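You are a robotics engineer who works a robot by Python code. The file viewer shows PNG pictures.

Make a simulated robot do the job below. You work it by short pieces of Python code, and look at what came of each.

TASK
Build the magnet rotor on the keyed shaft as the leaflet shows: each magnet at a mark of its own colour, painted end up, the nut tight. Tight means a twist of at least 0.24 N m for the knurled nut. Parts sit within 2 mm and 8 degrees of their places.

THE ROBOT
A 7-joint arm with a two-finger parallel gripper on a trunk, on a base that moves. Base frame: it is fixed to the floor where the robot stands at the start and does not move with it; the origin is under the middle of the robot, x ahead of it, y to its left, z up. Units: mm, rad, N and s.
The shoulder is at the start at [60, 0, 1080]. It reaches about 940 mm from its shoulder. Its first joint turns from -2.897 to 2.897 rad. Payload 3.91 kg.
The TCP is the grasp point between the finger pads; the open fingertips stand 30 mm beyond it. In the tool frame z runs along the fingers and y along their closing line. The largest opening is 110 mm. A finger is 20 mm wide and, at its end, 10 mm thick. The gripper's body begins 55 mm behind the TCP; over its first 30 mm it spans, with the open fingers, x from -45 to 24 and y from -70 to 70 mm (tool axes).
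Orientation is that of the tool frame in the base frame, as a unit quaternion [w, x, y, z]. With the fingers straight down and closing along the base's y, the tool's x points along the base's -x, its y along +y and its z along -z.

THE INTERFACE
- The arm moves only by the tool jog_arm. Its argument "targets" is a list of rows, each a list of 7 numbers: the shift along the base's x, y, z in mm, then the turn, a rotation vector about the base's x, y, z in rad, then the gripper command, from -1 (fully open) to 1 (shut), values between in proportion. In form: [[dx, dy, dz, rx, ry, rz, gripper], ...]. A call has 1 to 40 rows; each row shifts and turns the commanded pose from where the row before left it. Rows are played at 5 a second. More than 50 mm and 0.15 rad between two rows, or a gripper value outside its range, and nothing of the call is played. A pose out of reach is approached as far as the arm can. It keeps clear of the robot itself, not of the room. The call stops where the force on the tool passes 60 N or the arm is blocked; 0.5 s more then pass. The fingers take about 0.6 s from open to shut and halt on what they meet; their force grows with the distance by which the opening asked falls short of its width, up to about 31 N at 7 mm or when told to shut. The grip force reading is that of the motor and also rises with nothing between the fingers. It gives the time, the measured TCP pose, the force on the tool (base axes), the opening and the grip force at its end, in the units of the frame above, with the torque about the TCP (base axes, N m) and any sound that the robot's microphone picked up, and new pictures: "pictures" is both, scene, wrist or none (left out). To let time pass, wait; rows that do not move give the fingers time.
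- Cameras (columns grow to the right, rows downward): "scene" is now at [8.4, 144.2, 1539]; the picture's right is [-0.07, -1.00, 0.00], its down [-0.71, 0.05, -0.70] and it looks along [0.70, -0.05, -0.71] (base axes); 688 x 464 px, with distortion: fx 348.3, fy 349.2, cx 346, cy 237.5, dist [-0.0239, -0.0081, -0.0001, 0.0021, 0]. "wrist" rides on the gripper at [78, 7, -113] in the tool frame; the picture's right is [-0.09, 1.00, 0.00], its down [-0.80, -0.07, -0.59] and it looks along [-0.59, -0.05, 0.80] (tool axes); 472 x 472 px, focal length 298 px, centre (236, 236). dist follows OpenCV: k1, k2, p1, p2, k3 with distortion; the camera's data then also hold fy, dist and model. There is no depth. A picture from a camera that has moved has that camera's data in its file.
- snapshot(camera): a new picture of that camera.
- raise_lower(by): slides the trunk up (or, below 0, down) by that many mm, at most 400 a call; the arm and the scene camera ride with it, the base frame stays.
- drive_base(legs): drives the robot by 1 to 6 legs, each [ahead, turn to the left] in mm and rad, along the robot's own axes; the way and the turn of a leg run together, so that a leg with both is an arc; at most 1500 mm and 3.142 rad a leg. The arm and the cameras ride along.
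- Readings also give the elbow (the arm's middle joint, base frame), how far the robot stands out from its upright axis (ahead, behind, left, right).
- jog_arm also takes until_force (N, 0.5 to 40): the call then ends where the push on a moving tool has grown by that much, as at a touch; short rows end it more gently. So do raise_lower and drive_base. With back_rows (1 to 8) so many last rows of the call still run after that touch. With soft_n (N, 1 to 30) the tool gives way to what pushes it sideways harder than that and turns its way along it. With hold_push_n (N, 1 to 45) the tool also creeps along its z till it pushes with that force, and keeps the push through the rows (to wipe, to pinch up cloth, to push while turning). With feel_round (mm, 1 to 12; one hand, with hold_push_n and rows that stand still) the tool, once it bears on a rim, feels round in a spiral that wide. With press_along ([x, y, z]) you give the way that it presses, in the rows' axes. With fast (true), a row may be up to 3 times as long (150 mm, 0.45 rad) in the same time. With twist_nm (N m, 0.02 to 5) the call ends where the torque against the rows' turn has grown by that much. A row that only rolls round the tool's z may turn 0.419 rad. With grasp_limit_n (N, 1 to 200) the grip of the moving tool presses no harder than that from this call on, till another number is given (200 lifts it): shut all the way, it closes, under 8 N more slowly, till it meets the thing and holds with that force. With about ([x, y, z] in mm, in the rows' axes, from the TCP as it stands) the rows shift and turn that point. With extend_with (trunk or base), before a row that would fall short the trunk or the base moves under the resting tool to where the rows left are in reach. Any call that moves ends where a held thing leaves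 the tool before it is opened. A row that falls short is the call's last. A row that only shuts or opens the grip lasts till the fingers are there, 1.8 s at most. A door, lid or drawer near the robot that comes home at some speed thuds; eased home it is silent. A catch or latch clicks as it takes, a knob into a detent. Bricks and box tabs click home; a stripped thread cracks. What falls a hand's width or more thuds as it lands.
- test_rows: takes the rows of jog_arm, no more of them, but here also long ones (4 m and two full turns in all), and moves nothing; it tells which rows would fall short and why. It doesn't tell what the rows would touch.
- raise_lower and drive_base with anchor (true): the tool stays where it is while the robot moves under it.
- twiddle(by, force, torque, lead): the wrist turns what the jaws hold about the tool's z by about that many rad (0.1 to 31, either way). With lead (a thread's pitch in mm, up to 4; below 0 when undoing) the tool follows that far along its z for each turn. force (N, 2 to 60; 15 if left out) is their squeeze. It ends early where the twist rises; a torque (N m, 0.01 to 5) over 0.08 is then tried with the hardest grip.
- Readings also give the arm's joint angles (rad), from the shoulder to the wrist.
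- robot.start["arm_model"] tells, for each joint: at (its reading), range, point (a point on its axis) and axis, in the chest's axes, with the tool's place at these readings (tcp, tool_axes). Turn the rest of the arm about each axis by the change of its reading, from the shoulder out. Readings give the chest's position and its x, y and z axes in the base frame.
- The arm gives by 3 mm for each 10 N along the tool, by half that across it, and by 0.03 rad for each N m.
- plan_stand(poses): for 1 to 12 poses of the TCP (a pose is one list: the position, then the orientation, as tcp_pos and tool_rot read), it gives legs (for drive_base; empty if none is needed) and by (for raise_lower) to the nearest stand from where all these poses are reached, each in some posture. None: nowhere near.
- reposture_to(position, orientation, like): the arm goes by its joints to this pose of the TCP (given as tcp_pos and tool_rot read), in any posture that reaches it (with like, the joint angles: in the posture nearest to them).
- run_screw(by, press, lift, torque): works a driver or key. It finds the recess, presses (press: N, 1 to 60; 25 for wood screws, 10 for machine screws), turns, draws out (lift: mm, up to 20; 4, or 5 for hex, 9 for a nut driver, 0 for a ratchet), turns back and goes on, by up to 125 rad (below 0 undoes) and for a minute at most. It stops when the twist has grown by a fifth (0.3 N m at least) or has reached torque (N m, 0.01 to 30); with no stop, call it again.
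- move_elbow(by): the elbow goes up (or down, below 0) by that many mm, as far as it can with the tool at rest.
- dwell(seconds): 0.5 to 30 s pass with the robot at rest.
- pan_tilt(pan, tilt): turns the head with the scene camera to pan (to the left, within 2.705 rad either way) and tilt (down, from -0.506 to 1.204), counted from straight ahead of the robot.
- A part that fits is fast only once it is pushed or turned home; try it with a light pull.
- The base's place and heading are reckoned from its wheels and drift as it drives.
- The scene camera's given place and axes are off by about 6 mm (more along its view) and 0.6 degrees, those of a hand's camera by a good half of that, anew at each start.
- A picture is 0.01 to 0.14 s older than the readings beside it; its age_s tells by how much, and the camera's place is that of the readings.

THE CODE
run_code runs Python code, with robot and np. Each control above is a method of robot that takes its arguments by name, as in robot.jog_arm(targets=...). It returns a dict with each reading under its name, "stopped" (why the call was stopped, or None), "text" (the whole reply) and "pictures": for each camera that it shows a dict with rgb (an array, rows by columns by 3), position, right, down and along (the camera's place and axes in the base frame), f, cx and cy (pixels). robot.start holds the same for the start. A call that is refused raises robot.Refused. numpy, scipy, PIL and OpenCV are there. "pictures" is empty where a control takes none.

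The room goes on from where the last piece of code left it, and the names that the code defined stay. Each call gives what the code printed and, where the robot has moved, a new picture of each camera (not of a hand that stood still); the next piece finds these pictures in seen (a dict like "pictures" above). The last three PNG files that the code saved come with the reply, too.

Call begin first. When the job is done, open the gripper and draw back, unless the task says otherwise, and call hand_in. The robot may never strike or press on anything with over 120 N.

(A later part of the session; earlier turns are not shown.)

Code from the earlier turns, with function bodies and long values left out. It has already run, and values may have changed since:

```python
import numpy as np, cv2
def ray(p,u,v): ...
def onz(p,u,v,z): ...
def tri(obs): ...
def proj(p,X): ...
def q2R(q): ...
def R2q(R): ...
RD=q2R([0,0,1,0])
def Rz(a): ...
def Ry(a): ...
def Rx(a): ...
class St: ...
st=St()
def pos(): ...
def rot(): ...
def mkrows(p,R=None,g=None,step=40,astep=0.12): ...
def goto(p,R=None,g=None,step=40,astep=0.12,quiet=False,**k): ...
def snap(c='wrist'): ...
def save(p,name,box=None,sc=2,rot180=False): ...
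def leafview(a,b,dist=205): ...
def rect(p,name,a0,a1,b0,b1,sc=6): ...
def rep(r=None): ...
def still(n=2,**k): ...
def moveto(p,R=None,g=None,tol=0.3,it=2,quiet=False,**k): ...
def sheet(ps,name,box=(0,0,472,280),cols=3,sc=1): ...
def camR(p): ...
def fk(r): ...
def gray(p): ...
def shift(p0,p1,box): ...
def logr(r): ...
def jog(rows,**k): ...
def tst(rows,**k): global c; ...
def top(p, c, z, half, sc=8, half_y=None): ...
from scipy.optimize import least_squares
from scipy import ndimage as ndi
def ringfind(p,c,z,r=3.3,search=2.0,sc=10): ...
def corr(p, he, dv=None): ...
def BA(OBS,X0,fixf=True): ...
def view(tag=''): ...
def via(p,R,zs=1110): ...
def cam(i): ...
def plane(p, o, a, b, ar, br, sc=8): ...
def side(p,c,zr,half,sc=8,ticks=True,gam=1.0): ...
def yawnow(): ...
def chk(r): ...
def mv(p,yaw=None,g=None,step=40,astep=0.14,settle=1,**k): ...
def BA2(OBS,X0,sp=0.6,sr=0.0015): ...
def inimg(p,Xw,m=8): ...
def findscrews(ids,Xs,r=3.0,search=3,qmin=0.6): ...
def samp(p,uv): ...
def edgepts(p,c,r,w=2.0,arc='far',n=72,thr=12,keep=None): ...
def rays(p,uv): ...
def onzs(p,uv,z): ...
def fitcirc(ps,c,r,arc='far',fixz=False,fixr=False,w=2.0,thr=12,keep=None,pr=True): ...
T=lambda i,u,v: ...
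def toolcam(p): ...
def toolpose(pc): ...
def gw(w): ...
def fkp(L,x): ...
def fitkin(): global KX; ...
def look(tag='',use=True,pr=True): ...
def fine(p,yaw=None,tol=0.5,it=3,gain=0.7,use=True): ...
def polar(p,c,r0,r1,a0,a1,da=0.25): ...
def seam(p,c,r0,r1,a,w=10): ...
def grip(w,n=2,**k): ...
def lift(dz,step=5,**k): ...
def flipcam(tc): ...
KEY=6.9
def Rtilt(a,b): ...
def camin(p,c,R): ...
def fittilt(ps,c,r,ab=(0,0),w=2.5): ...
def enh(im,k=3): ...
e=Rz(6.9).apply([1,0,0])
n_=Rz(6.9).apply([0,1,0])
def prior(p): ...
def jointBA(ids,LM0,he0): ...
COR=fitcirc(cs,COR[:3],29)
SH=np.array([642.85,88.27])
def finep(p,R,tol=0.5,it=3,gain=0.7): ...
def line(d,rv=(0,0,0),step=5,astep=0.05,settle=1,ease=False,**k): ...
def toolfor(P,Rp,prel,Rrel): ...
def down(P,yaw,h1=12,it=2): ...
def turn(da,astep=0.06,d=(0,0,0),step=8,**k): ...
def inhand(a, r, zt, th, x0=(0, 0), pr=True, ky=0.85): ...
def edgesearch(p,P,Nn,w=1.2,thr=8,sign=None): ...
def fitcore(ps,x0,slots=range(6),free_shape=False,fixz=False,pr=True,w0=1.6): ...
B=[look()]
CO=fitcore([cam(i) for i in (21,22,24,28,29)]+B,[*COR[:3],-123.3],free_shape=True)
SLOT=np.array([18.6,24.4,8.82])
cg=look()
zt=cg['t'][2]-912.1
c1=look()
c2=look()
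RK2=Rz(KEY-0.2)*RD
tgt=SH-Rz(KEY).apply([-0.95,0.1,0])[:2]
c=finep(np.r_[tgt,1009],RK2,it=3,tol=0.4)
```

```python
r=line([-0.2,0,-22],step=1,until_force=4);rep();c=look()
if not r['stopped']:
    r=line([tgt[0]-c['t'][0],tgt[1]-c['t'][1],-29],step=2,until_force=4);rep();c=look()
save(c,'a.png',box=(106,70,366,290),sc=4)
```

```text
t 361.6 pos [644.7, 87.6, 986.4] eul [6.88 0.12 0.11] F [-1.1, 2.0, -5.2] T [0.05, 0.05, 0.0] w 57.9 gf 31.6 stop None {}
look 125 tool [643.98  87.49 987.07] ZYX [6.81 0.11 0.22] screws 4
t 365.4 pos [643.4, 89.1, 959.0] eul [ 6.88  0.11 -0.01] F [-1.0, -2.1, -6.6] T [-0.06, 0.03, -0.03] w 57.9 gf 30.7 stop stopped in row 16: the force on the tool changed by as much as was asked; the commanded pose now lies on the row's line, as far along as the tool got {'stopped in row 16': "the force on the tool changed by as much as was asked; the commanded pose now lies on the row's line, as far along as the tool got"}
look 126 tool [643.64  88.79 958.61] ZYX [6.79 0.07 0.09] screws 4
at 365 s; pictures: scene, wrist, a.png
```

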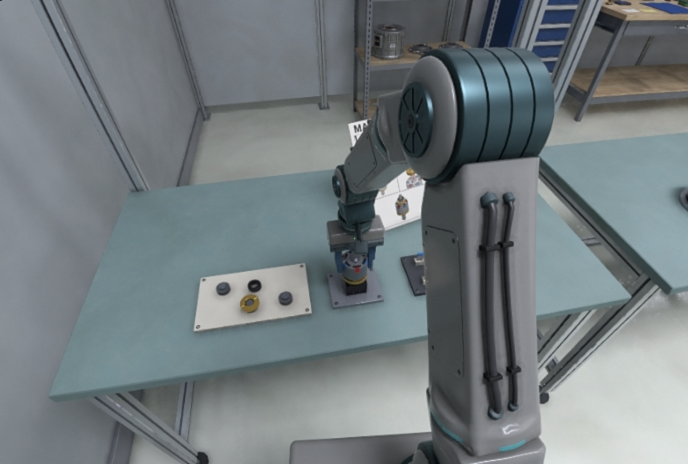

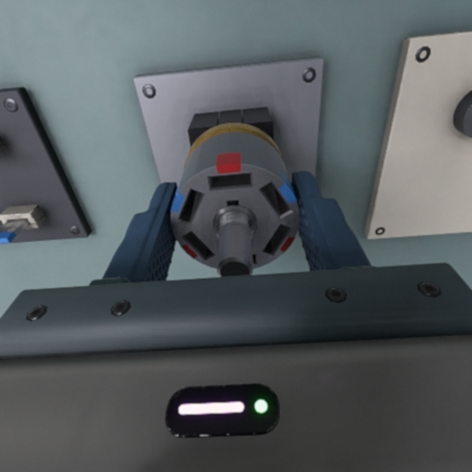

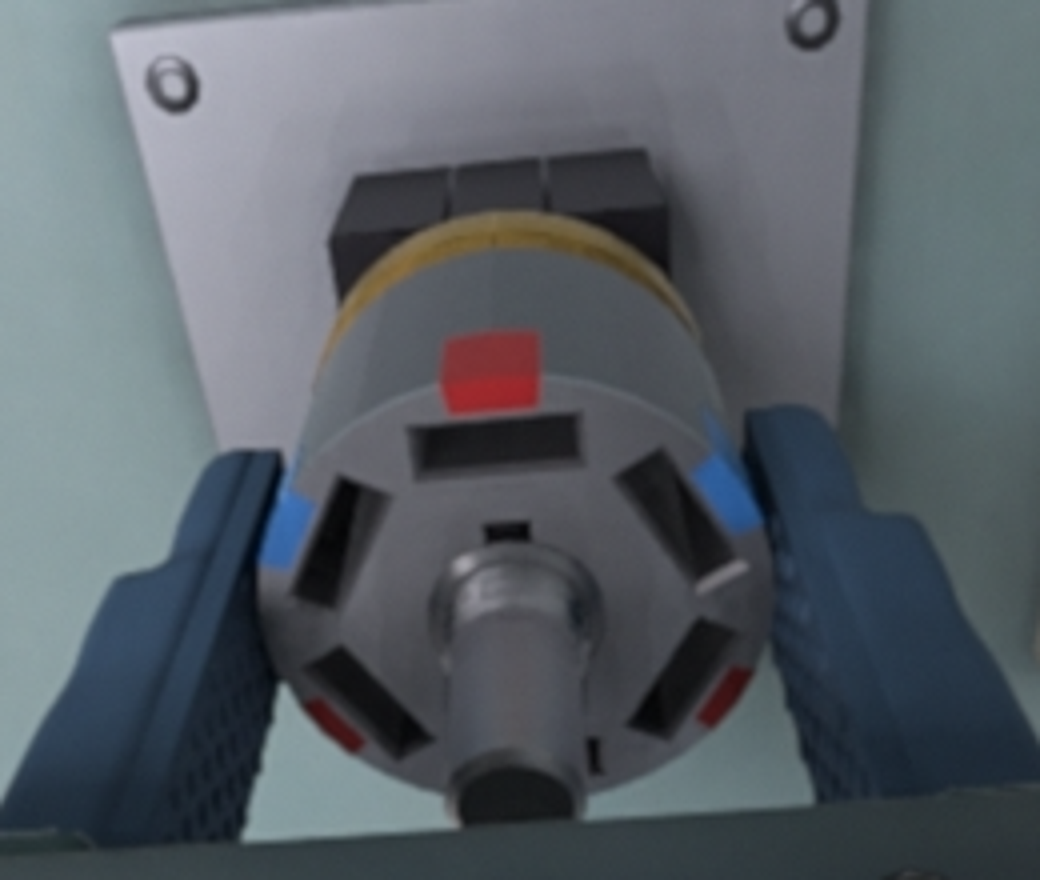

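```python
r=line([0,-0.5,-9],step=0.8,until_force=8,settle=0);rep();still(3);rep();c=look()
if c['t'][2]<953.3:
    grip(64,3);grip(84,2);rep()
    chk(line([0,0,80],step=12,ease=True));B=[look()]
    for p_,yaw in (((680,88,1030),7),((660,110,1030),60),((660,60,1030),-50),((630,88,1030),130)):
        mv(p_,yaw);B.append(look())
    CS=fitcore(B,[*SH,952.8,186.9])
    sheet(B,'a.png',box=(106,0,366,260),cols=3,sc=2)
```

```text
t 368.5 pos [643.1, 88.8, 953.6] eul [ 6.88  0.11 -0.01] F [-0.9, 0.0, -5.1] T [0.0, -0.03, -0.01] w 57.9 gf 31.1 stop stopped in row 12: the force on the tool changed by as much as was asked; the commanded pose now lies on the row's line, as far along as the tool got {'stopped in row 12': "the force on the tool changed by as much as was asked; the commanded pose now lies on the row's line, as far along as the tool got"}
t 369.1 pos [643.4, 88.7, 953.6] eul [ 6.88  0.11 -0.01] F [0.7, 0.1, -5.1] T [0.0, -0.01, 0.0] w 57.9 gf 31.0 stop None {'mean force': [-0.22, -0.13, -5.15]}
look 127 tool [643.62  88.49 953.36] ZYX [6.78 0.07 0.1 ] screws 4
at 369 s; pictures: scene, wrist
```

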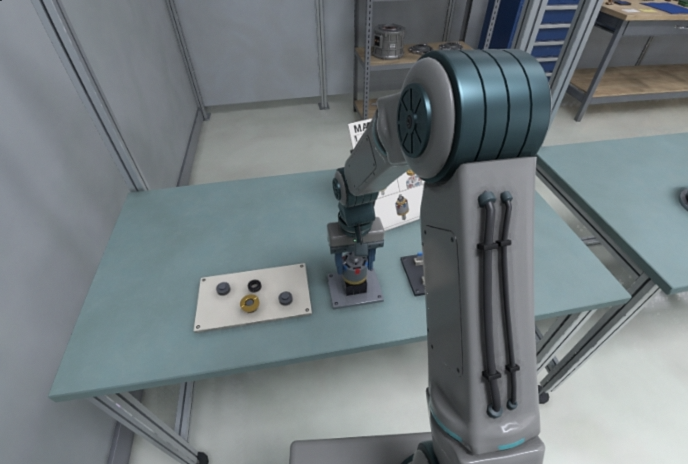

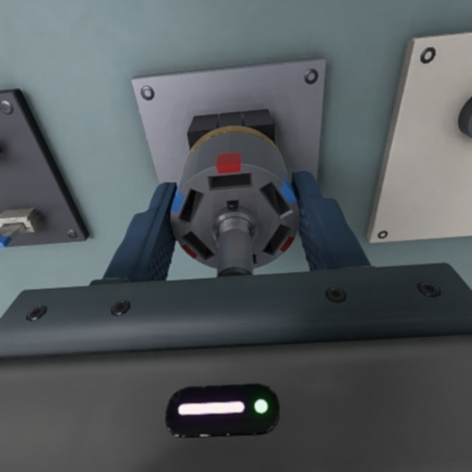

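```python
line([0,0,-1],step=0.5);rep()
grip(64,3);grip(84,2);rep()
chk(line([0,0,80],step=12,ease=True));B=[look()]
for p_,yaw in (((680,88,1030),7),((660,110,1030),60),((660,60,1030),-50),((630,88,1030),130)):
    mv(p_,yaw);B.append(look())
CS=fitcore(B,[*SH,952.8,186.9]);fitcirc(B,CS[:3],28.92)
sheet(B,'a.png',box=(106,0,366,260),cols=3,sc=2)
```

```text
t 369.8 pos [643.4, 88.7, 953.5] eul [ 6.88  0.   -0.  ] F [-1.1, -0.7, -2.9] T [0.01, -0.03, -0.01] w 57.9 gf 31.3 stop None {}
t 371.6 pos [643.6, 88.9, 953.2] eul [ 6.88  0.   -0.  ] F [-0.5, 0.1, 0.5] T [0.0, -0.01, 0.02] w 84.1 gf 0.1 stop None {'mean force': [0.06, 0.4, -0.16]}
look 128 tool [ 643.4    89.31 1032.52] ZYX [6.76 0.02 0.07] screws 5
look 129 tool [ 679.97   87.46 1027.03] ZYX [6.78 0.12 0.13] screws 4
look 130 tool [ 660.23  109.11 1031.85] ZYX [59.99  0.01 -0.04] screws 4
look 131 tool [ 658.53   59.5  1030.23] ZYX [-50.32  -0.01   0.04] screws 2
look 132 tool [ 631.04   87.26 1030.63] ZYX [130.32   0.04   0.04] screws 5
core [643.17  88.59 953.05 186.99  18.6   24.4    8.82] n 709 med 0.092
circ [643.15  88.65 952.91  28.99] n 144 med 0.082
at 385 s; pictures: scene, wrist, a.png
```

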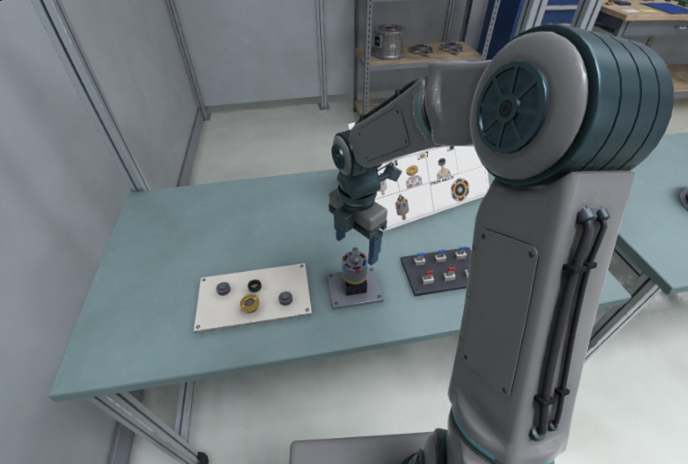

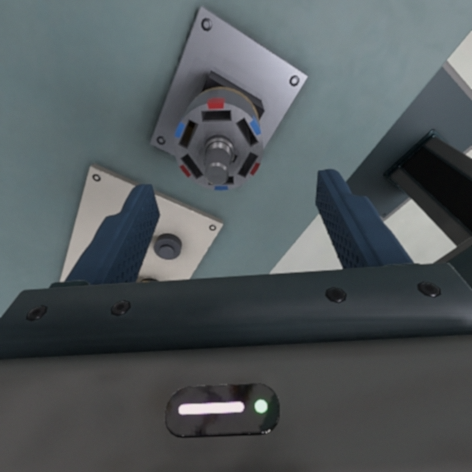

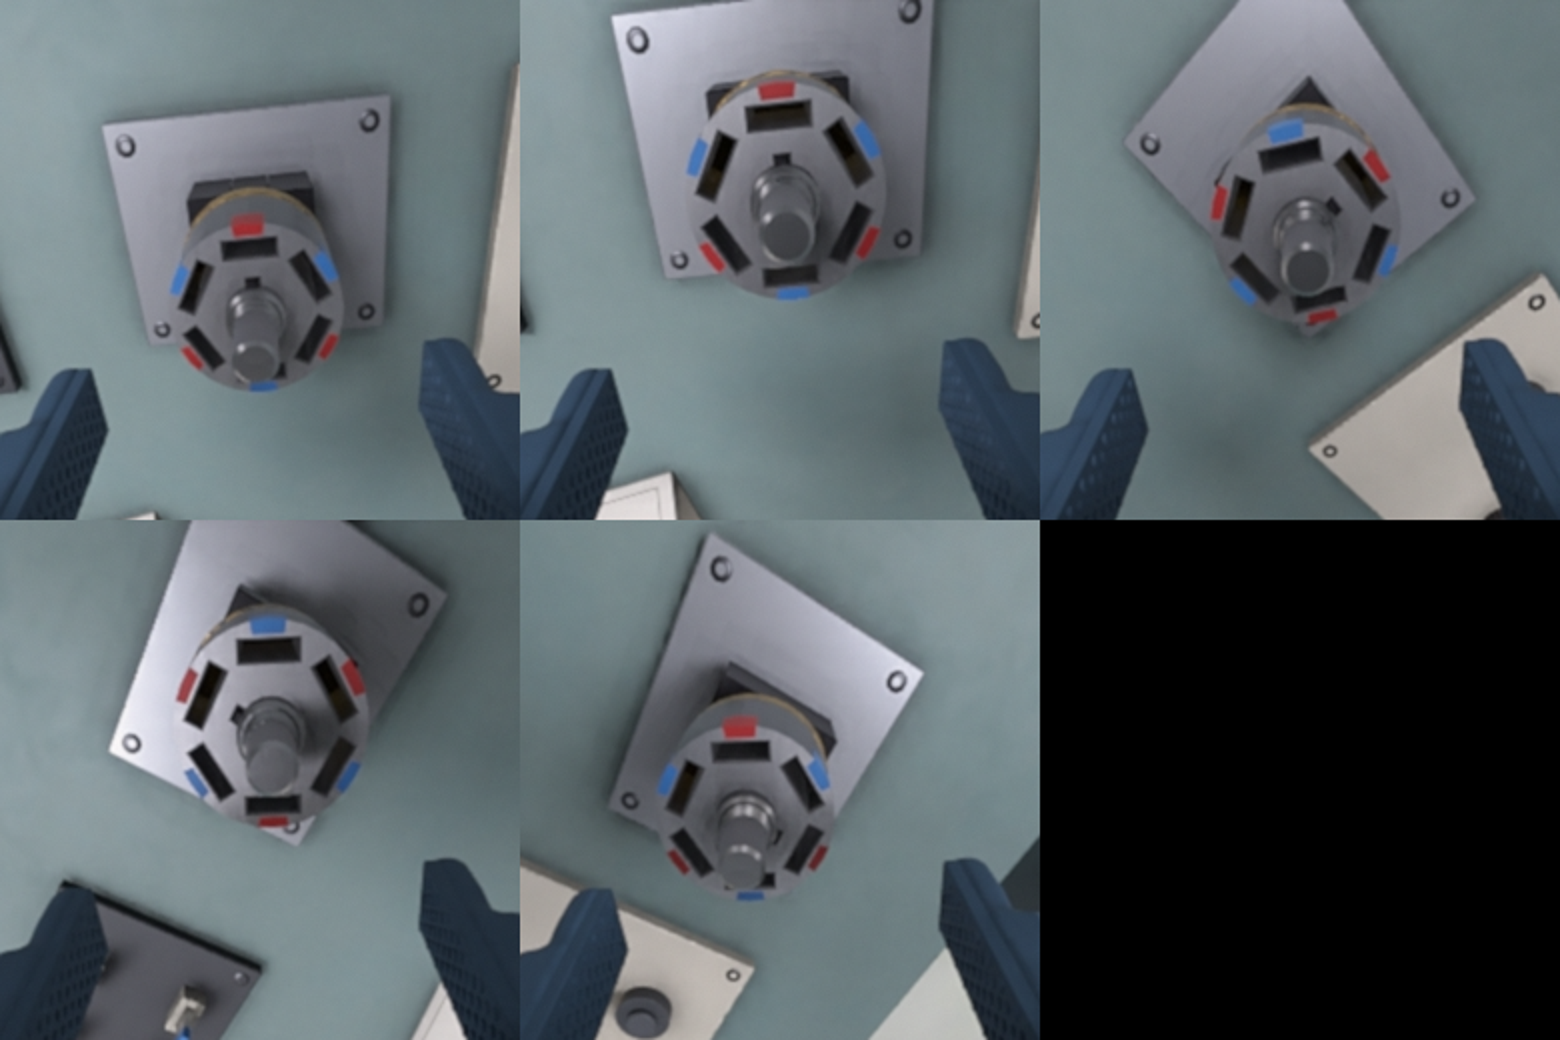

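```python
from scipy.spatial import ConvexHull
def chan(I,col):
    s_=I.sum(-1)+30
    return ((I[...,0]-(I[...,1]+I[...,2])/2) if col=='r' else (I[...,2]-I[...,0]))
def boxpts(y):
    # x,y,ztop,yaw,thick,width,band
    R=Rz(y[3]);return np.array(y[:3])+R.apply([[a*y[4]/2,b*y[5]/2,-h*y[6]] for a in(-1,1) for b in(-1,1) for h in(0,1)])
def hulledges(p,Pts):
    uv=proj(p,Pts);h=ConvexHull(uv).vertices;return [(h[i],h[(i+1)%len(h)]) for i in range(len(h))]
def fitband(ps,y0,col,sig,pr=True):
    y=np.array(y0,float);y0=y.copy()
    for it in range(4):
        E=[]
        for p in ps:
            Pts=boxpts(y);uv=proj(p,Pts)
            if uv.min()<4 or uv[:,0].max()>468 or uv[:,1].max()>262: continue
            for a,b in hulledges(p,Pts):
                d=uv[b]-uv[a];L=np.linalg.norm(d)
                if L<3.5: continue
                n=np.array([d[1],-d[0]])/L
                if n@(uv[a]-uv.mean(0))<0:n=-n
                t=np.arange(-4,4.01,.2) if it<2 else np.arange(-2,2.01,.2)
                for f in np.linspace(1.5/L,1-1.5/L,max(1,int(L/2.5))):
                    q=uv[a]+d*f+np.outer(t,n);G=-ndi.gaussian_filter1d(chan(samp(p,q),col),2.5,order=1,mode='nearest')*5
                    j=G.argmax()
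                    if 0<j<len(t)-1 and G[j]>8:
                        ff=0.5*(G[j-1]-G[j+1])/(G[j-1]-2*G[j]+G[j+1]);E.append((p,a,b,q[j]+n*ff*.2))
        def res(z):
            Pts=boxpts(z);U={id(p):proj(p,Pts) for p in ps};r=[]
            for p,a,b,q in E:
                uv=U[id(p)];d=uv[b]-uv[a];r.append((d[0]*(q[1]-uv[a][1])-d[1]*(q[0]-uv[a][0]))/np.linalg.norm(d))
            return np.r_[r,(z-y0)/np.array(sig)*.3]
        s=least_squares(res,y,loss='cauchy',f_scale=.3);y=s.x
    if pr:print('band',col,y,len(E),round(np.median(abs(s.fun)),2))
    return y
mv((660,-20,1040),7);B=[]
for p_,yaw in (((690,-140,990),7),((650,-140,970),7),((730,-135,970),7),((680,-100,975),60),((680,-180,975),-50)):
    mv(p_,yaw);B.append(look())
allB=B+[cam(i) for i in range(31,36)]
MAG={}
r2=np.array([650.3,-142.0]);b2=r2+e[:2]*60
for nm,c0,col in (('r',r2,'r'),('b',b2,'b')):
    for k in(1,0,-1):
        MAG[nm+str(2-k)]=fitband(allB,[*(c0+n_[:2]*55*k),900,6.9,5,16,8],col,[5,5,3,5,2,2,3])
sheet([top(b,(680,-138),900,50,sc=4,half_y=85) for b in B[:4]],'a.png',cols=2)
```

```text
look 133 tool [ 690.77 -139.61  991.38] ZYX [ 6.99  0.23 -0.18] screws 1
look 134 tool [ 648.89 -140.57  968.06] ZYX [ 6.97 -0.23 -0.24] screws 1
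look 135 tool [ 729.59 -133.88  970.69] ZYX [ 7.05 -0.02  0.25] screws 0
look 136 tool [681.44 -99.63 975.58] ZYX [60.16 -0.17 -0.1 ] screws 2
look 137 tool [ 679.33 -180.17  974.92] ZYX [-50.43  -0.    -0.05] screws 0
band r [644.29 -87.68 899.32   7.08   4.26  15.52   7.98] 182 0.2
band r [ 650.88 -142.46  899.37    7.21    4.11   15.41    8.05] 205 0.29
band r [ 657.59 -197.16  898.82    6.66    4.43   15.44    3.6 ] 201 0.28
band b [703.91 -80.43 898.85   7.6    4.15  15.77   8.29] 238 0.23
band b [ 710.58 -135.23  899.05    7.5     3.97   15.81    8.68] 228 0.17
band b [ 717.21 -190.15  899.04    7.27    4.01   15.26    8.82] 228 0.19
at 397 s; pictures: scene, wrist, a.png
```

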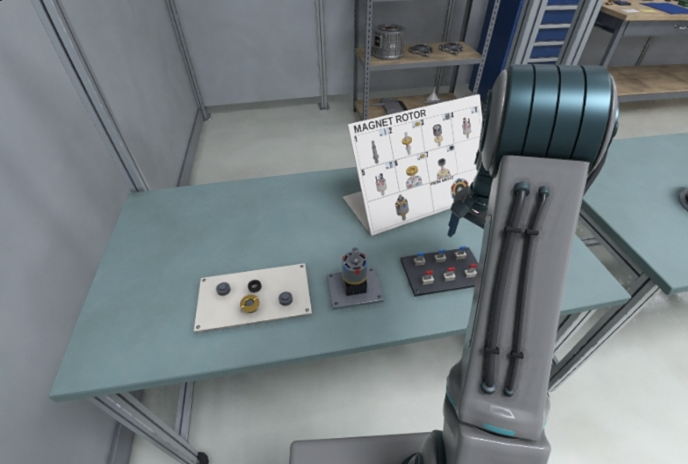

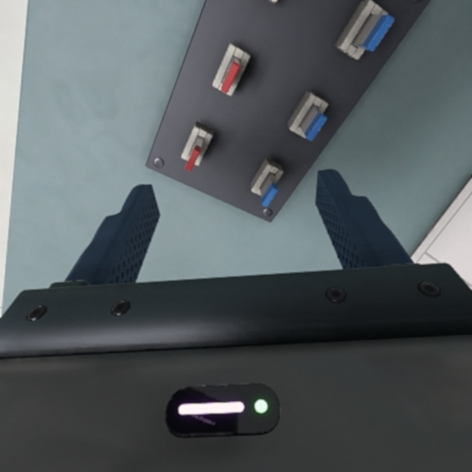

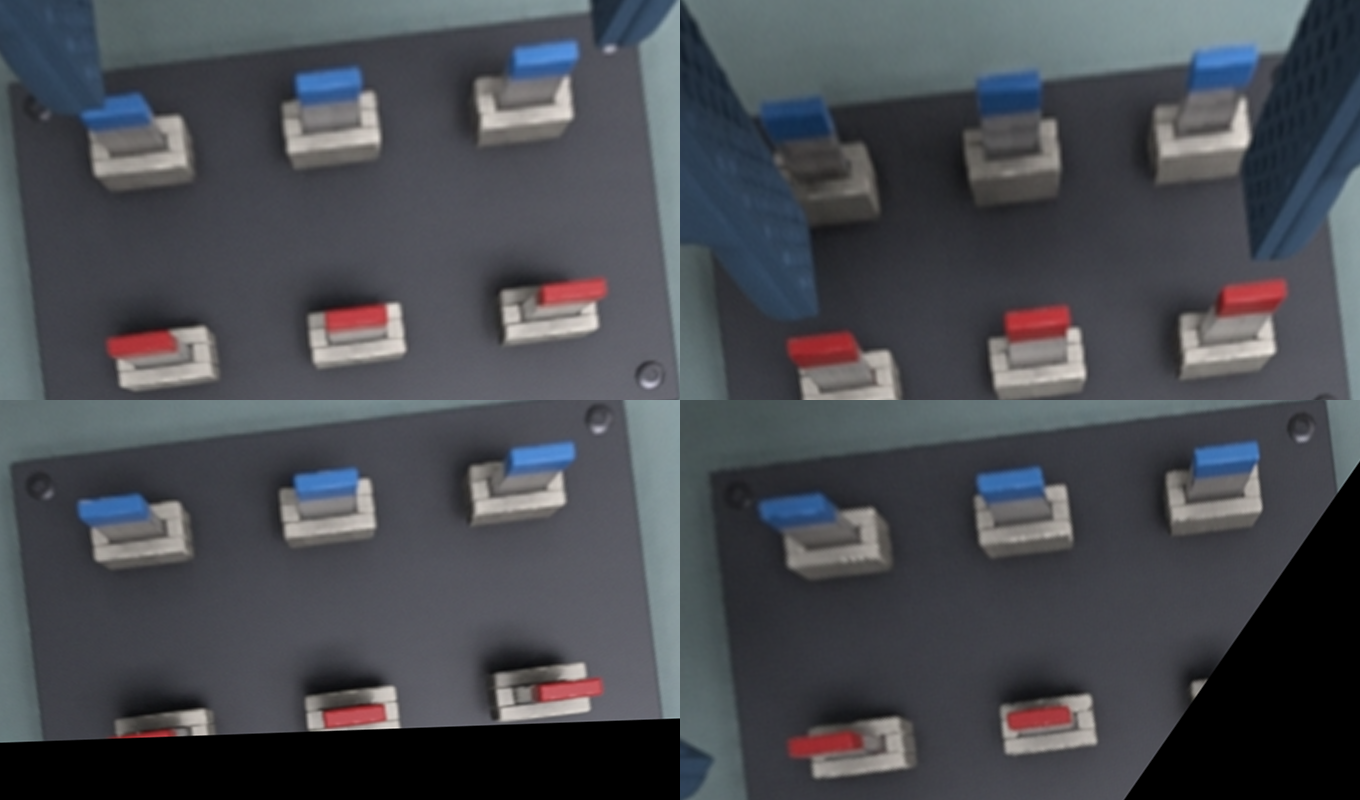

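```python
def pickmag(nm,depth=15,force=14):
    m=MAG[nm];P=np.array([m[0],m[1],899.1+30-depth])
    mv(P+[0,0,45],6.9,g=gw(30))
    c=down(P,6.9,h1=22)
    grip(21,2);r=jog([[0]*6+[1]]*6,grasp_limit_n=force);rep();cg=look()
    r=line([0,0,20],step=2,ease=True,until_force=6);rep();chk(r)
    chk(line([0,0,20],step=5,ease=True));c=look();rep()
    return c0_(cg,c)
def c0_(cg,c):
    st.cg=cg;st.c1=c;return c
c=pickmag('r1')
ims=[cv2.resize(a['rgb'][130:240,185:285],None,fx=7,fy=7,interpolation=cv2.INTER_CUBIC) for a in (st.cg,c)]
sheet([(255*(i/255.)**.7).astype(np.uint8) for i in ims],'a.png',cols=2)
```

```text
fine 140 tool [644.3  -88.27 936.47] err [ 0.02 -0.59  0.37] ZYX [6.88 0.22 0.01] its 2
fine 141 tool [644.41 -87.2  914.34] err [0.12 0.48 0.24] ZYX [6.85 0.24 0.03] its 0
t 405.5 pos [644.7, -86.9, 914.3] eul [ 6.88  0.23 -0.01] F [0.0, -0.5, 1.2] T [-0.02, 0.03, 0.02] w 15.3 gf 11.9 stop None {'mean force': [-0.05, -0.07, 0.26]}
look 142 tool [644.66 -87.26 914.16] ZYX [ 6.85  0.24 -0.  ] screws 1
t 408.5 pos [644.8, -86.4, 934.9] eul [ 6.88  0.23 -0.01] F [-0.6, -0.4, -0.3] T [0.03, -0.04, 0.04] w 15.3 gf 11.7 stop None {}
look 143 tool [644.74 -86.43 954.98] ZYX [ 6.9   0.23 -0.03] screws 2
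t 410.2 pos [646.0, -86.6, 956.2] eul [ 6.88  0.23 -0.01] F [0.3, -0.5, -0.5] T [-0.01, 0.01, 0.01] w 15.3 gf 12.2 stop None {}
at 410 s; pictures: scene, wrist, a.png
```

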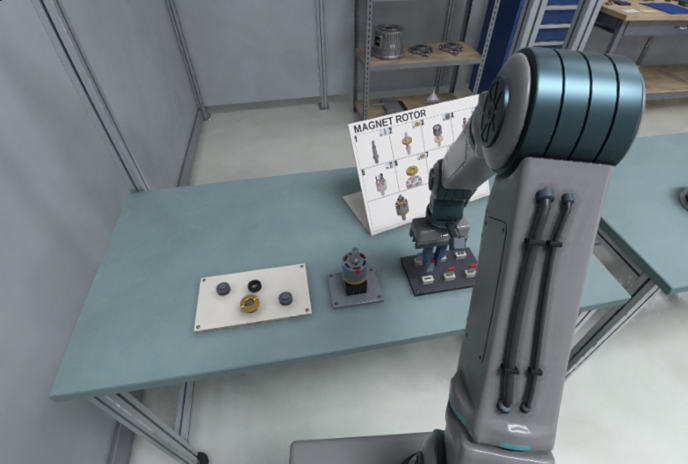

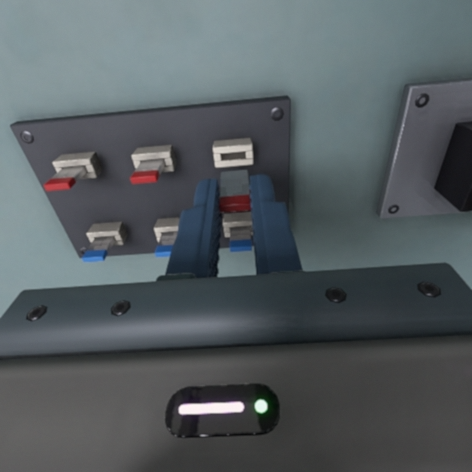

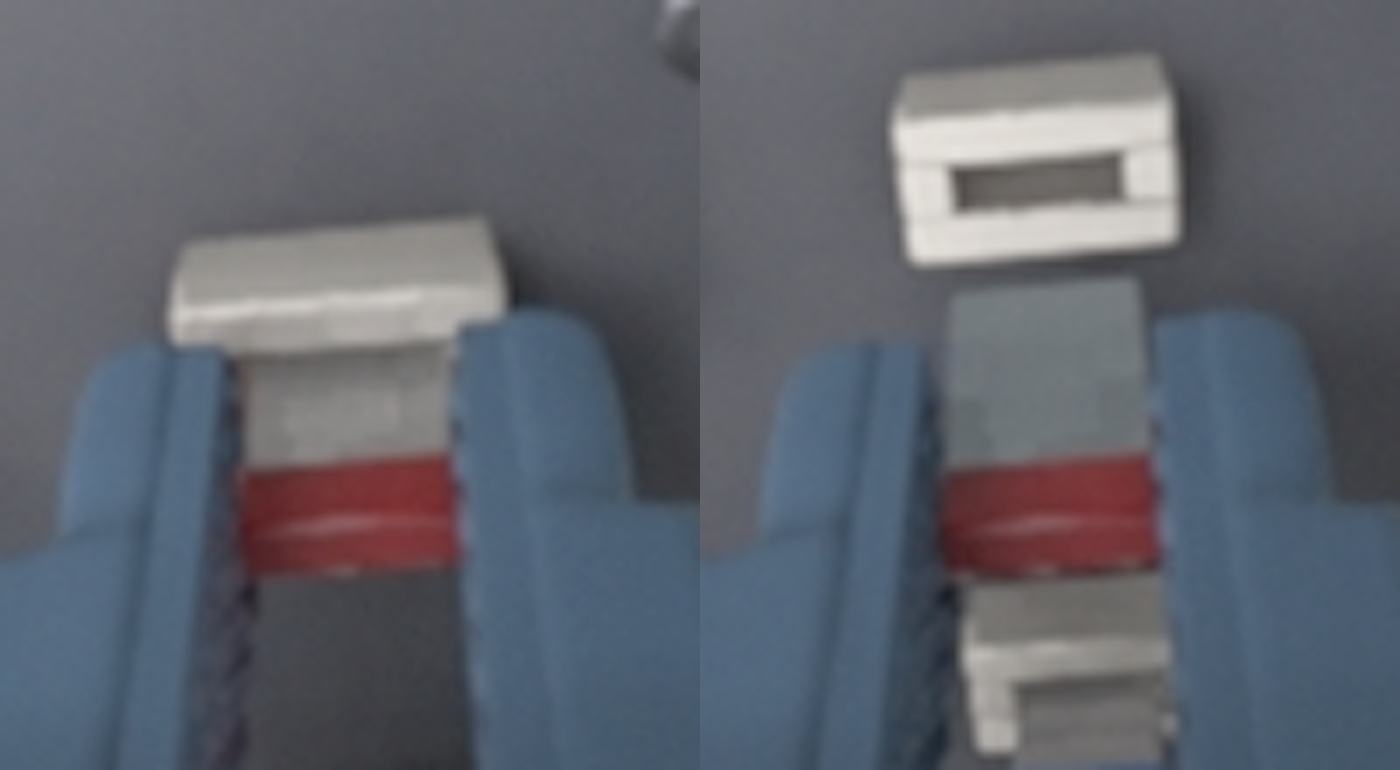

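```python
def maghand(a,ztop,pr=True,L=39.0):
    hc=flipcam(toolcam(a));ys=np.linspace(-5.5,5.5,12);out=[]
    for x0,z in((2.05,ztop),(-2.05,ztop-8.2),(-2.05,ztop-L)):
        P=np.stack([x0+0*ys,ys,z+0*ys],1);Nn=np.tile([1.,0,0],(12,1))
        uv,ok=edgesearch(hc,P,Nn,w=2.0,thr=4)
        if ok.sum()<4: out.append((np.nan,np.nan));continue
        Q=onzs(hc,uv[ok],z);k,b=np.polyfit(Q[:,1],Q[:,0],1);out.append((np.median(Q[:,0])-x0,np.degrees(-k)))
    yy=[]
    for sg in(-1,1):
        zs=np.linspace(ztop-L+1.5,ztop-L+6,6);P=np.stack([-2.05+np.nan_to_num(out[2][0])+0*zs,sg*7.75+0*zs,zs],1)
        uv,ok=edgesearch(hc,P,np.tile([0,1.,0],(6,1)),w=1.3,thr=3)
        yy.append(np.median([onzs(hc,uv[i:i+1],zs[i])[0,1] for i in range(6) if ok[i]]) if ok.any() else np.nan)
    if pr: print('top/band/bottom (x,yaw):',np.round(out,2).tolist(),'y edges',np.round(yy,2))
    return np.array(out),np.array(yy)
ztop=899.1-st.cg['t'][2]
print('expected x', Rz(-6.9).apply(np.r_[MAG['r1'][:2],0]-st.cg['t']*[1,1,0]))
maghand(st.cg,ztop);maghand(c,ztop)
def slotpos(a,C=None):
    C=CS if C is None else C
    return np.array([C[0]+21.5*np.cos(np.radians(a)),C[1]+21.5*np.sin(np.radians(a))])
a=CS[3];yaw=a-180
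chk(line([0,0,1055-c['t'][2]],step=15,ease=True))
chk(line(np.r_[slotpos(a),1055]-pos(),step=15,ease=True));c=look();maghand(c,ztop)
chk(line([0,0,-35],step=5,until_force=3));c=finep(np.r_[slotpos(a),1014],Rz(yaw)*RD,it=2);maghand(c,ztop);rep()
fitcore([c],CS[:4],slots=[1,5],fixz=True)
save(c,'a.png',box=(156,100,316,270),sc=6)
```

```text
expected x [-0.42 -0.38  0.  ]
top/band/bottom (x,yaw): [[-0.12, -1.19], [-0.4, 0.48], [0.54, 0.15]] y edges [-7.71  7.79]
top/band/bottom (x,yaw): [[0.77, -0.41], [-0.34, 0.34], [-0.3, 0.27]] y edges [-8.23  7.57]
look 144 tool [ 621.5    87.78 1053.47] ZYX [ 6.88  0.22 -0.08] screws 6
top/band/bottom (x,yaw): [[-0.53, -0.64], [-0.35, 0.15], [-0.58, -4.35]] y edges [-7.21  7.62]
fine 147 tool [ 621.75   86.07 1014.47] err [-0.08  0.1   0.47] ZYX [ 7.34  0.23 -0.1 ] its 2
top/band/bottom (x,yaw): [[-0.49, -0.29], [-0.38, 0.29], [-0.44, -0.0]] y edges [-8.19  7.72]
t 419.1 pos [622.4, 87.2, 1013.6] eul [ 7.34  0.22 -0.13] F [0.5, -0.3, -0.4] T [-0.02, -0.03, 0.01] w 15.3 gf 12.1 stop None {}
core [643.01  88.93 953.05 187.49  18.6   24.4    8.82] n 27 med 0.153
at 419 s; pictures: scene, wrist, a.png
```

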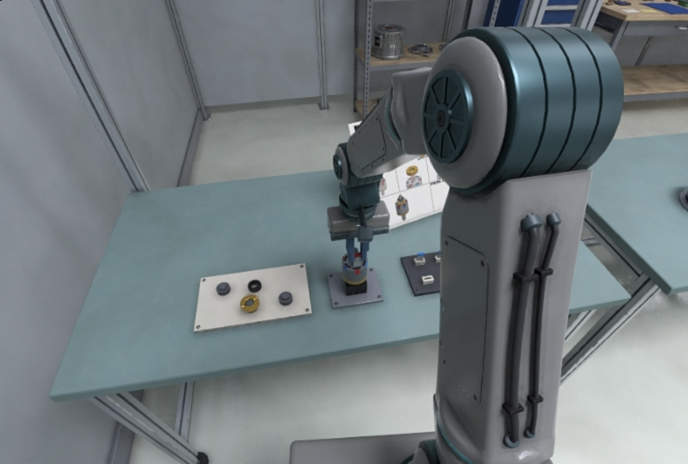

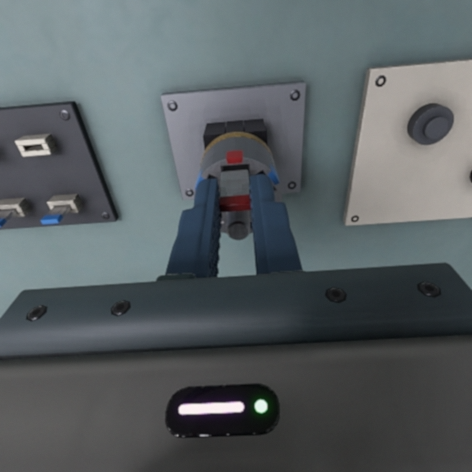

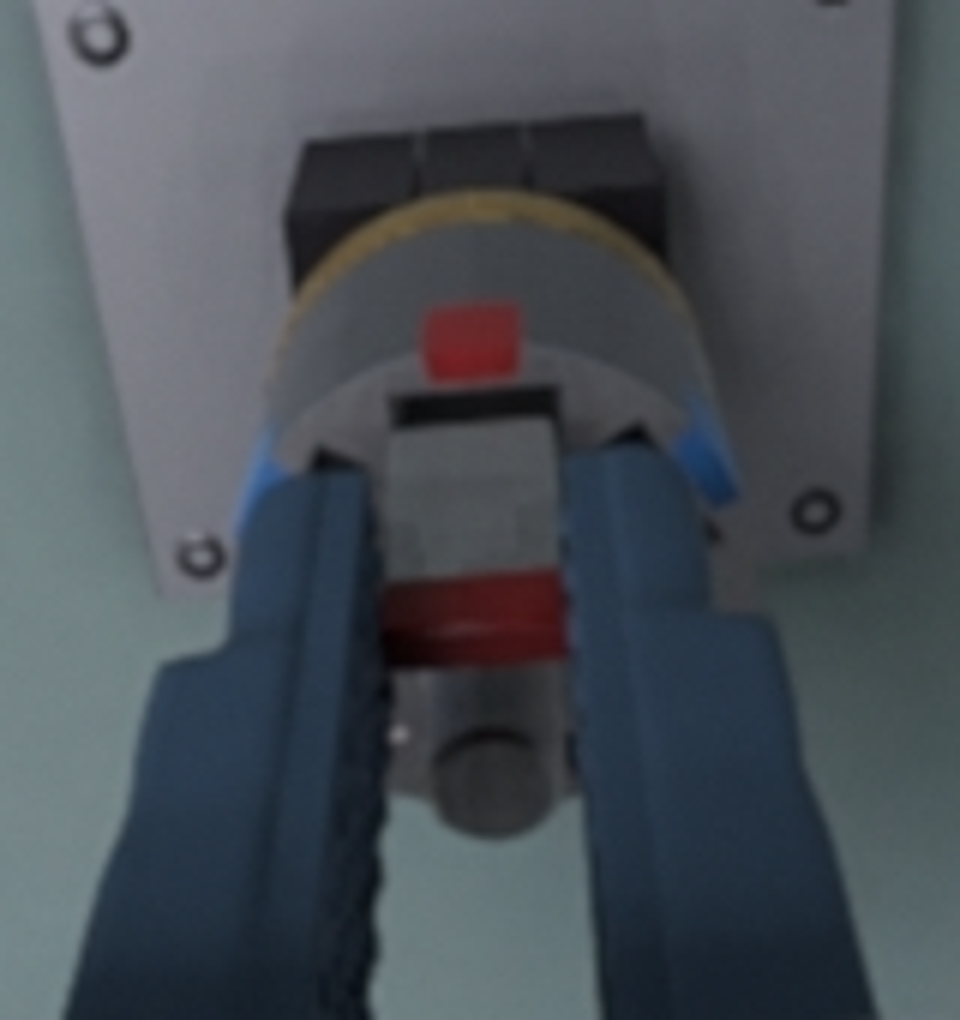

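```python
def tipof(c,off): return c['t']+c['R'].apply(np.array(off)*[-1,1,-1])
def finetip(T,R,off,tol=0.35,it=4,gain=0.6):
    T=np.array(T,float)
    for k in range(it+1):
        c=look(pr=False);e_=T-tipof(c,off);er=(R*c['R'].inv()).as_rotvec()
        if k==it or (np.linalg.norm(e_[:2])<tol and abs(e_[2])<1.0 and np.linalg.norm(er)<0.009): break
        gk=1.0 if np.linalg.norm(e_)>2 else gain
        er=er*(0.7 if np.linalg.norm(er)>0.004 else 0)
        d=e_*gk-np.cross(er,tipof(c,off)-c['t'])
        chk(jog([list(d)+list(er)+[st.g],[0]*6+[st.g]],until_force=3))
    print('finetip',c['i'],'err',-e_,'ZYX',c['eul'],'its',k)
    return c
off=np.array([-0.42,-0.1,ztop-39])
c=finetip(np.r_[slotpos(a),956],Rz(yaw)*RD,off)
r=line([0,0,-9],step=0.8,until_force=3);rep();c=look();print('tip',tipof(c,off)-np.r_[slotpos(a),953])
save(c,'a.png',box=(156,100,316,270),sc=6)
```

```text
finetip 149 err [-0.23 -0.02  0.5 ] ZYX [6.87 0.18 0.44] its 1
t 422.5 pos [623.9, 86.3, 1001.4] eul [6.88 0.25 0.33] F [0.0, -0.1, -1.0] T [-0.02, 0.01, -0.03] w 15.3 gf 11.9 stop None {}
look 150 tool [ 622.32   86.27 1000.65] ZYX [6.83 0.09 0.42] screws 6
tip [-0.04  0.53 -6.42]
at 423 s; pictures: scene, wrist, a.png
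```

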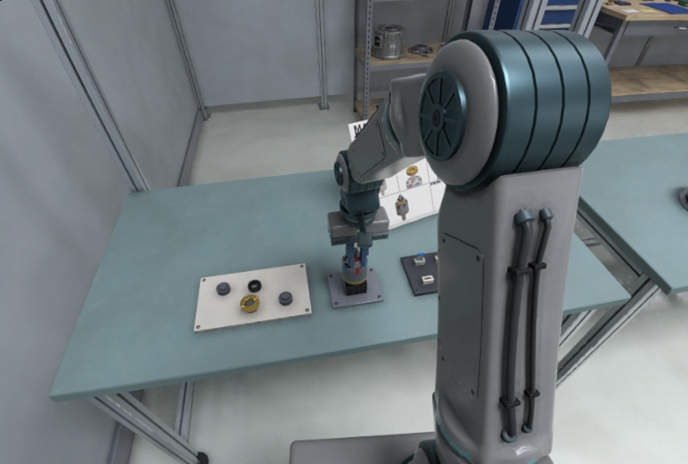

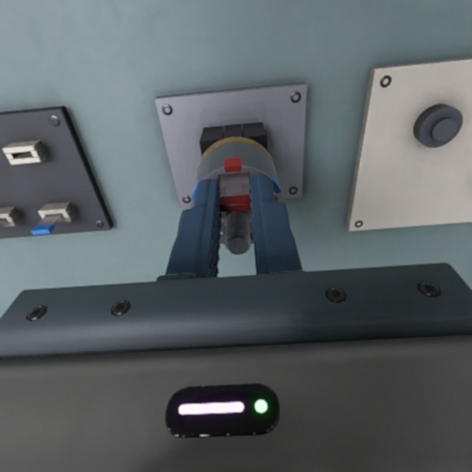

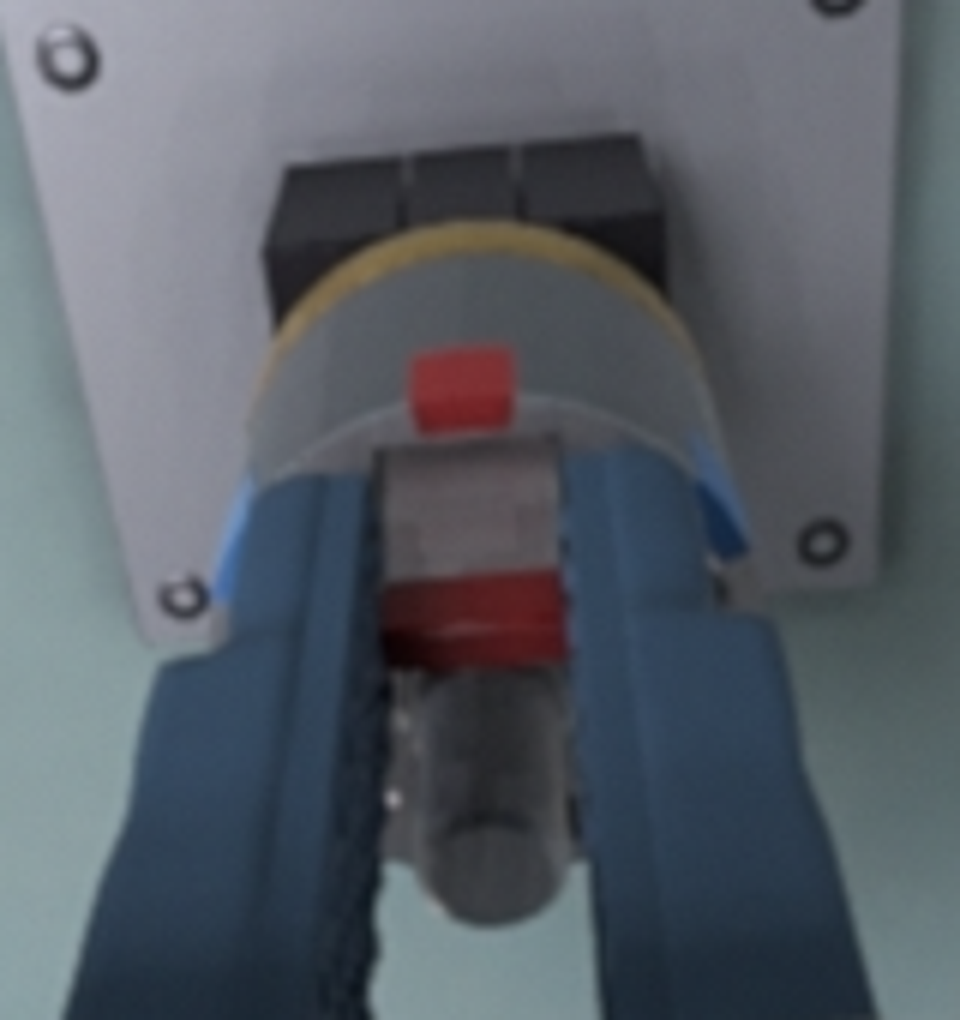

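```python
r=line([0,-0.3,985.3-c['t'][2]],step=1.5,until_force=5);rep();c=look()
grip(22,4);rep();c2=look()
chk(line([0,0,45],step=8,ease=True));c3=look()
ims=[cv2.resize(a_['rgb'][110:260,176:296],None,fx=4,fy=4,interpolation=cv2.INTER_CUBIC) for a_ in (c,c2,c3)]
sheet([(255*(i/255.)**.7).astype(np.uint8) for i in ims],'a.png',cols=3)
```

```text
t 425.3 pos [621.6, 85.6, 984.9] eul [6.88 0.26 0.44] F [-0.1, -0.4, 0.2] T [-0.03, 0.01, 0.02] w 15.3 gf 12.3 stop None {}
look 151 tool [622.06  85.32 984.31] ZYX [6.85 0.1  0.47] screws 5
t 426.5 pos [621.7, 85.6, 984.7] eul [6.88 0.25 0.33] F [-1.3, -0.6, 0.2] T [-0.03, -0.01, 0.0] w 22.3 gf 0.0 stop None {'mean force': [0.16, -0.11, -0.33]}
look 152 tool [622.09  85.42 984.08] ZYX [6.85 0.1  0.42] screws 5
look 153 tool [ 621.99   86.76 1029.03] ZYX [6.83 0.17 0.46] screws 5
at 429 s; pictures: scene, wrist, a.png
```

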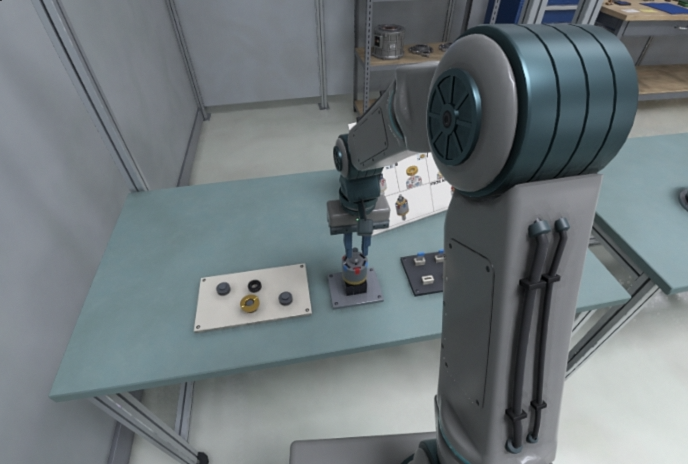

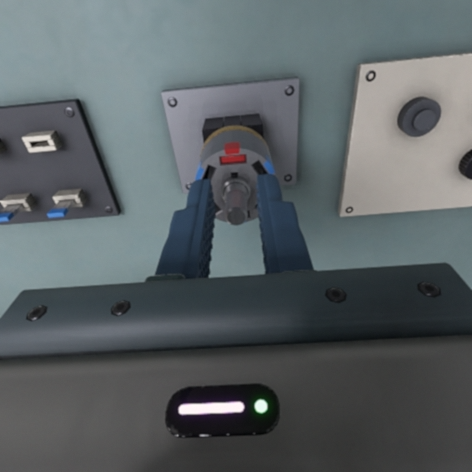

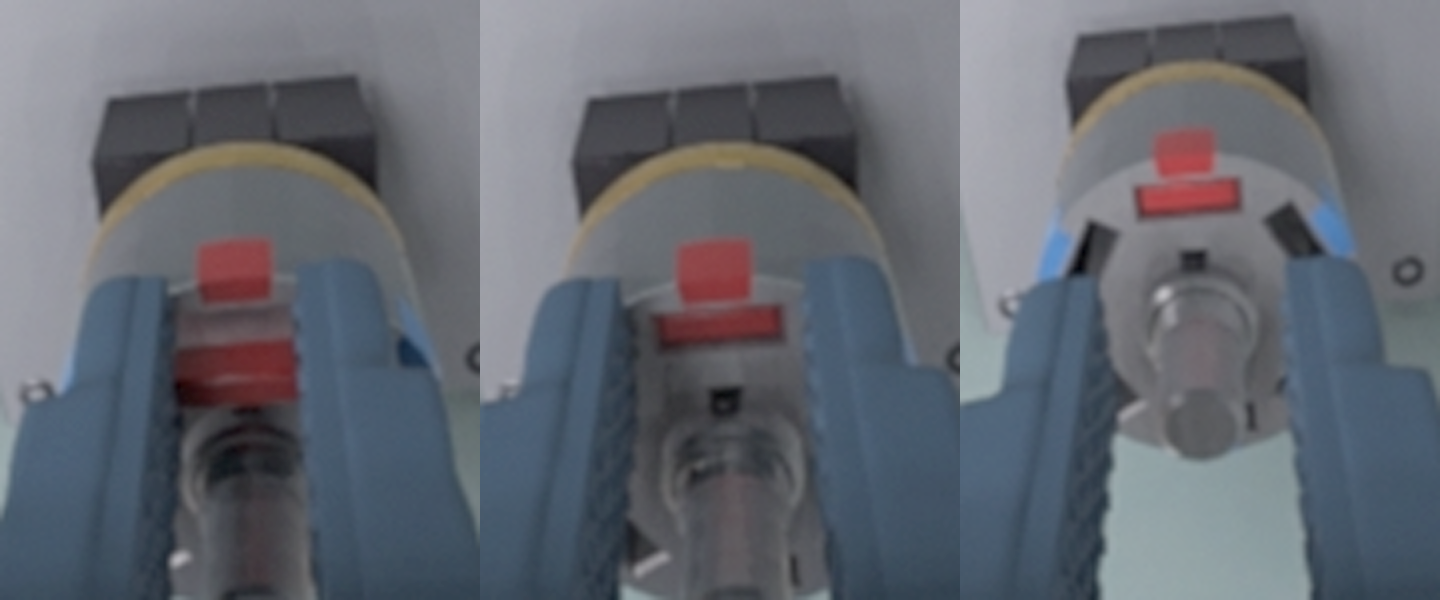

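```python
def gotoslot(nm,a,yaw):
    chk(line([0,0,1055-pos()[2]],step=15,ease=True)) if pos()[2]<1045 else None
    m=MAG[nm];mv([m[0],m[1],1055],6.9,g=gw(30),step=30)
    c=pickmag(nm)
    ztop=899.1-st.cg['t'][2]
    ex=Rz(-6.9).apply(np.r_[m[:2],0]-st.cg['t']*[1,1,0]);print('expected',ex)
    o=[maghand(c,ztop)[0]]
    chk(line([0,0,1055-c['t'][2]],step=15,ease=True));o.append(maghand(look(pr=False),ztop)[0])
    chk(turn(yaw-yawnow(),astep=0.1,d=np.r_[slotpos(a),1055]-pos(),step=15));c=look()
    chk(line(np.r_[slotpos(a),1022]-c['t'],step=5,until_force=3));c=finep(np.r_[slotpos(a),1020],Rz(yaw)*RD,it=1);o.append(maghand(c,ztop)[0])
    o=np.array(o);bx=np.nanmedian(o[:,2,0]);band=np.nanmedian(o[:,1,0])
    print('bottom',bx,'band',band)
    assert abs(bx-band)<0.8 and st.r['gripper_width']>14
    st.off=np.array([0.7*bx+0.3*band,-0.1,ztop-39]);return c
def insert(a,yaw):
    off=st.off;S_=np.r_[slotpos(a),953]
    c=look(pr=False);chk(line(S_+[0,0,4]-tipof(c,off),step=3,until_force=3))
    c=finetip(S_+[0,0,3],Rz(yaw)*RD,off);st.ca=c
    r=line([0,0,-9],step=0.8,until_force=3);rep();c=look();d=tipof(c,off)-S_;print('tip',d);st.cb=c
    if r['stopped'] and d[2]>-3: return False
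    r=line([-d[0]*.5,-d[1]*.5,985.3-c['t'][2]],step=1.5,until_force=5);rep();c=look();st.cb=c
    if c['t'][2]>990: return False
    grip(22,4);rep();c2=look(pr=False)
    chk(line([0,0,45],step=8,ease=True));c3=look()
    ims=[cv2.resize(a_['rgb'][110:260,176:296],None,fx=3,fy=3,interpolation=cv2.INTER_CUBIC) for a_ in (st.ca,c,c2,c3)]
    sheet([(255*(i/255.)**.7).astype(np.uint8) for i in ims],'a.png',cols=4)
    return True
a=CS[3]+120;yaw=a-180
gotoslot('r2',a,yaw);print(insert(a,yaw));print(st.r['elbow'],st.r['joint angles'])
```

```text
fine 156 tool [ 650.   -142.45  936.36] err [-0.88  0.01  0.26] ZYX [ 6.84  0.07 -0.03] its 2
fine 159 tool [ 649.27 -142.86  914.13] err [-1.61 -0.4   0.03] ZYX [ 6.86  0.13 -0.01] its 2
t 440.0 pos [649.9, -142.3, 914.9] eul [ 6.77  0.11 -0.01] F [-0.2, 0.7, 0.1] T [0.03, -0.01, -0.02] w 15.5 gf 11.9 stop None {'mean force': [0.1, 0.23, 0.37]}
look 160 tool [ 649.69 -142.47  915.28] ZYX [6.83 0.17 0.03] screws 0
t 443.0 pos [651.1, -142.6, 932.6] eul [ 6.77  0.11 -0.01] F [0.9, -0.4, 0.7] T [-0.01, -0.02, 0.01] w 15.5 gf 11.7 stop None {}
look 161 tool [ 650.1  -141.74  954.5 ] ZYX [ 6.89  0.16 -0.06] screws 0
t 444.7 pos [650.8, -141.4, 953.2] eul [ 6.88  0.11 -0.01] F [-0.1, 0.2, -0.3] T [0.03, 0.04, 0.01] w 15.5 gf 12.4 stop None {}
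expected [ 1.19 -0.13  0.  ]
top/band/bottom (x,yaw): [[1.41, -3.67], [0.62, -0.48], [-1.47, 0.19]] y edges [-7.38  7.66]
top/band/bottom (x,yaw): [[0.44, -0.43], [0.62, -0.33], [-1.08, 3.81]] y edges [-7.47  7.89]
look 163 tool [ 656.89   71.34 1053.5 ] ZYX [127.09   0.02  -0.2 ] screws 5
fine 165 tool [ 655.44   71.74 1021.15] err [-0.67  0.33  1.15] ZYX [126.99   0.03  -0.25] its 1
top/band/bottom (x,yaw): [[0.43, 0.1], [0.62, -0.1], [-1.48, -1.02]] y edges [-7.64  8.22]
bottom -1.4719454857195204 band 0.6186397576240763
Traceback (most recent call last):
  File "code63", line 30, in <module>
    gotoslot('r2',a,yaw);print(insert(a,yaw));print(st.r['elbow'],st.r['joint angles'])
    ~~~~~~~~^^^^^^^^^^^^
  File "code63", line 14, in gotoslot
    assert abs(bx-band)<0.8 and st.r['gripper_width']>14
           ^^^^^^^^^^^^^^^^^^^^^^^^^^^^^^^^^^^^^^^^^^^^^
AssertionError
at 455 s; pictures: scene, wrist
```

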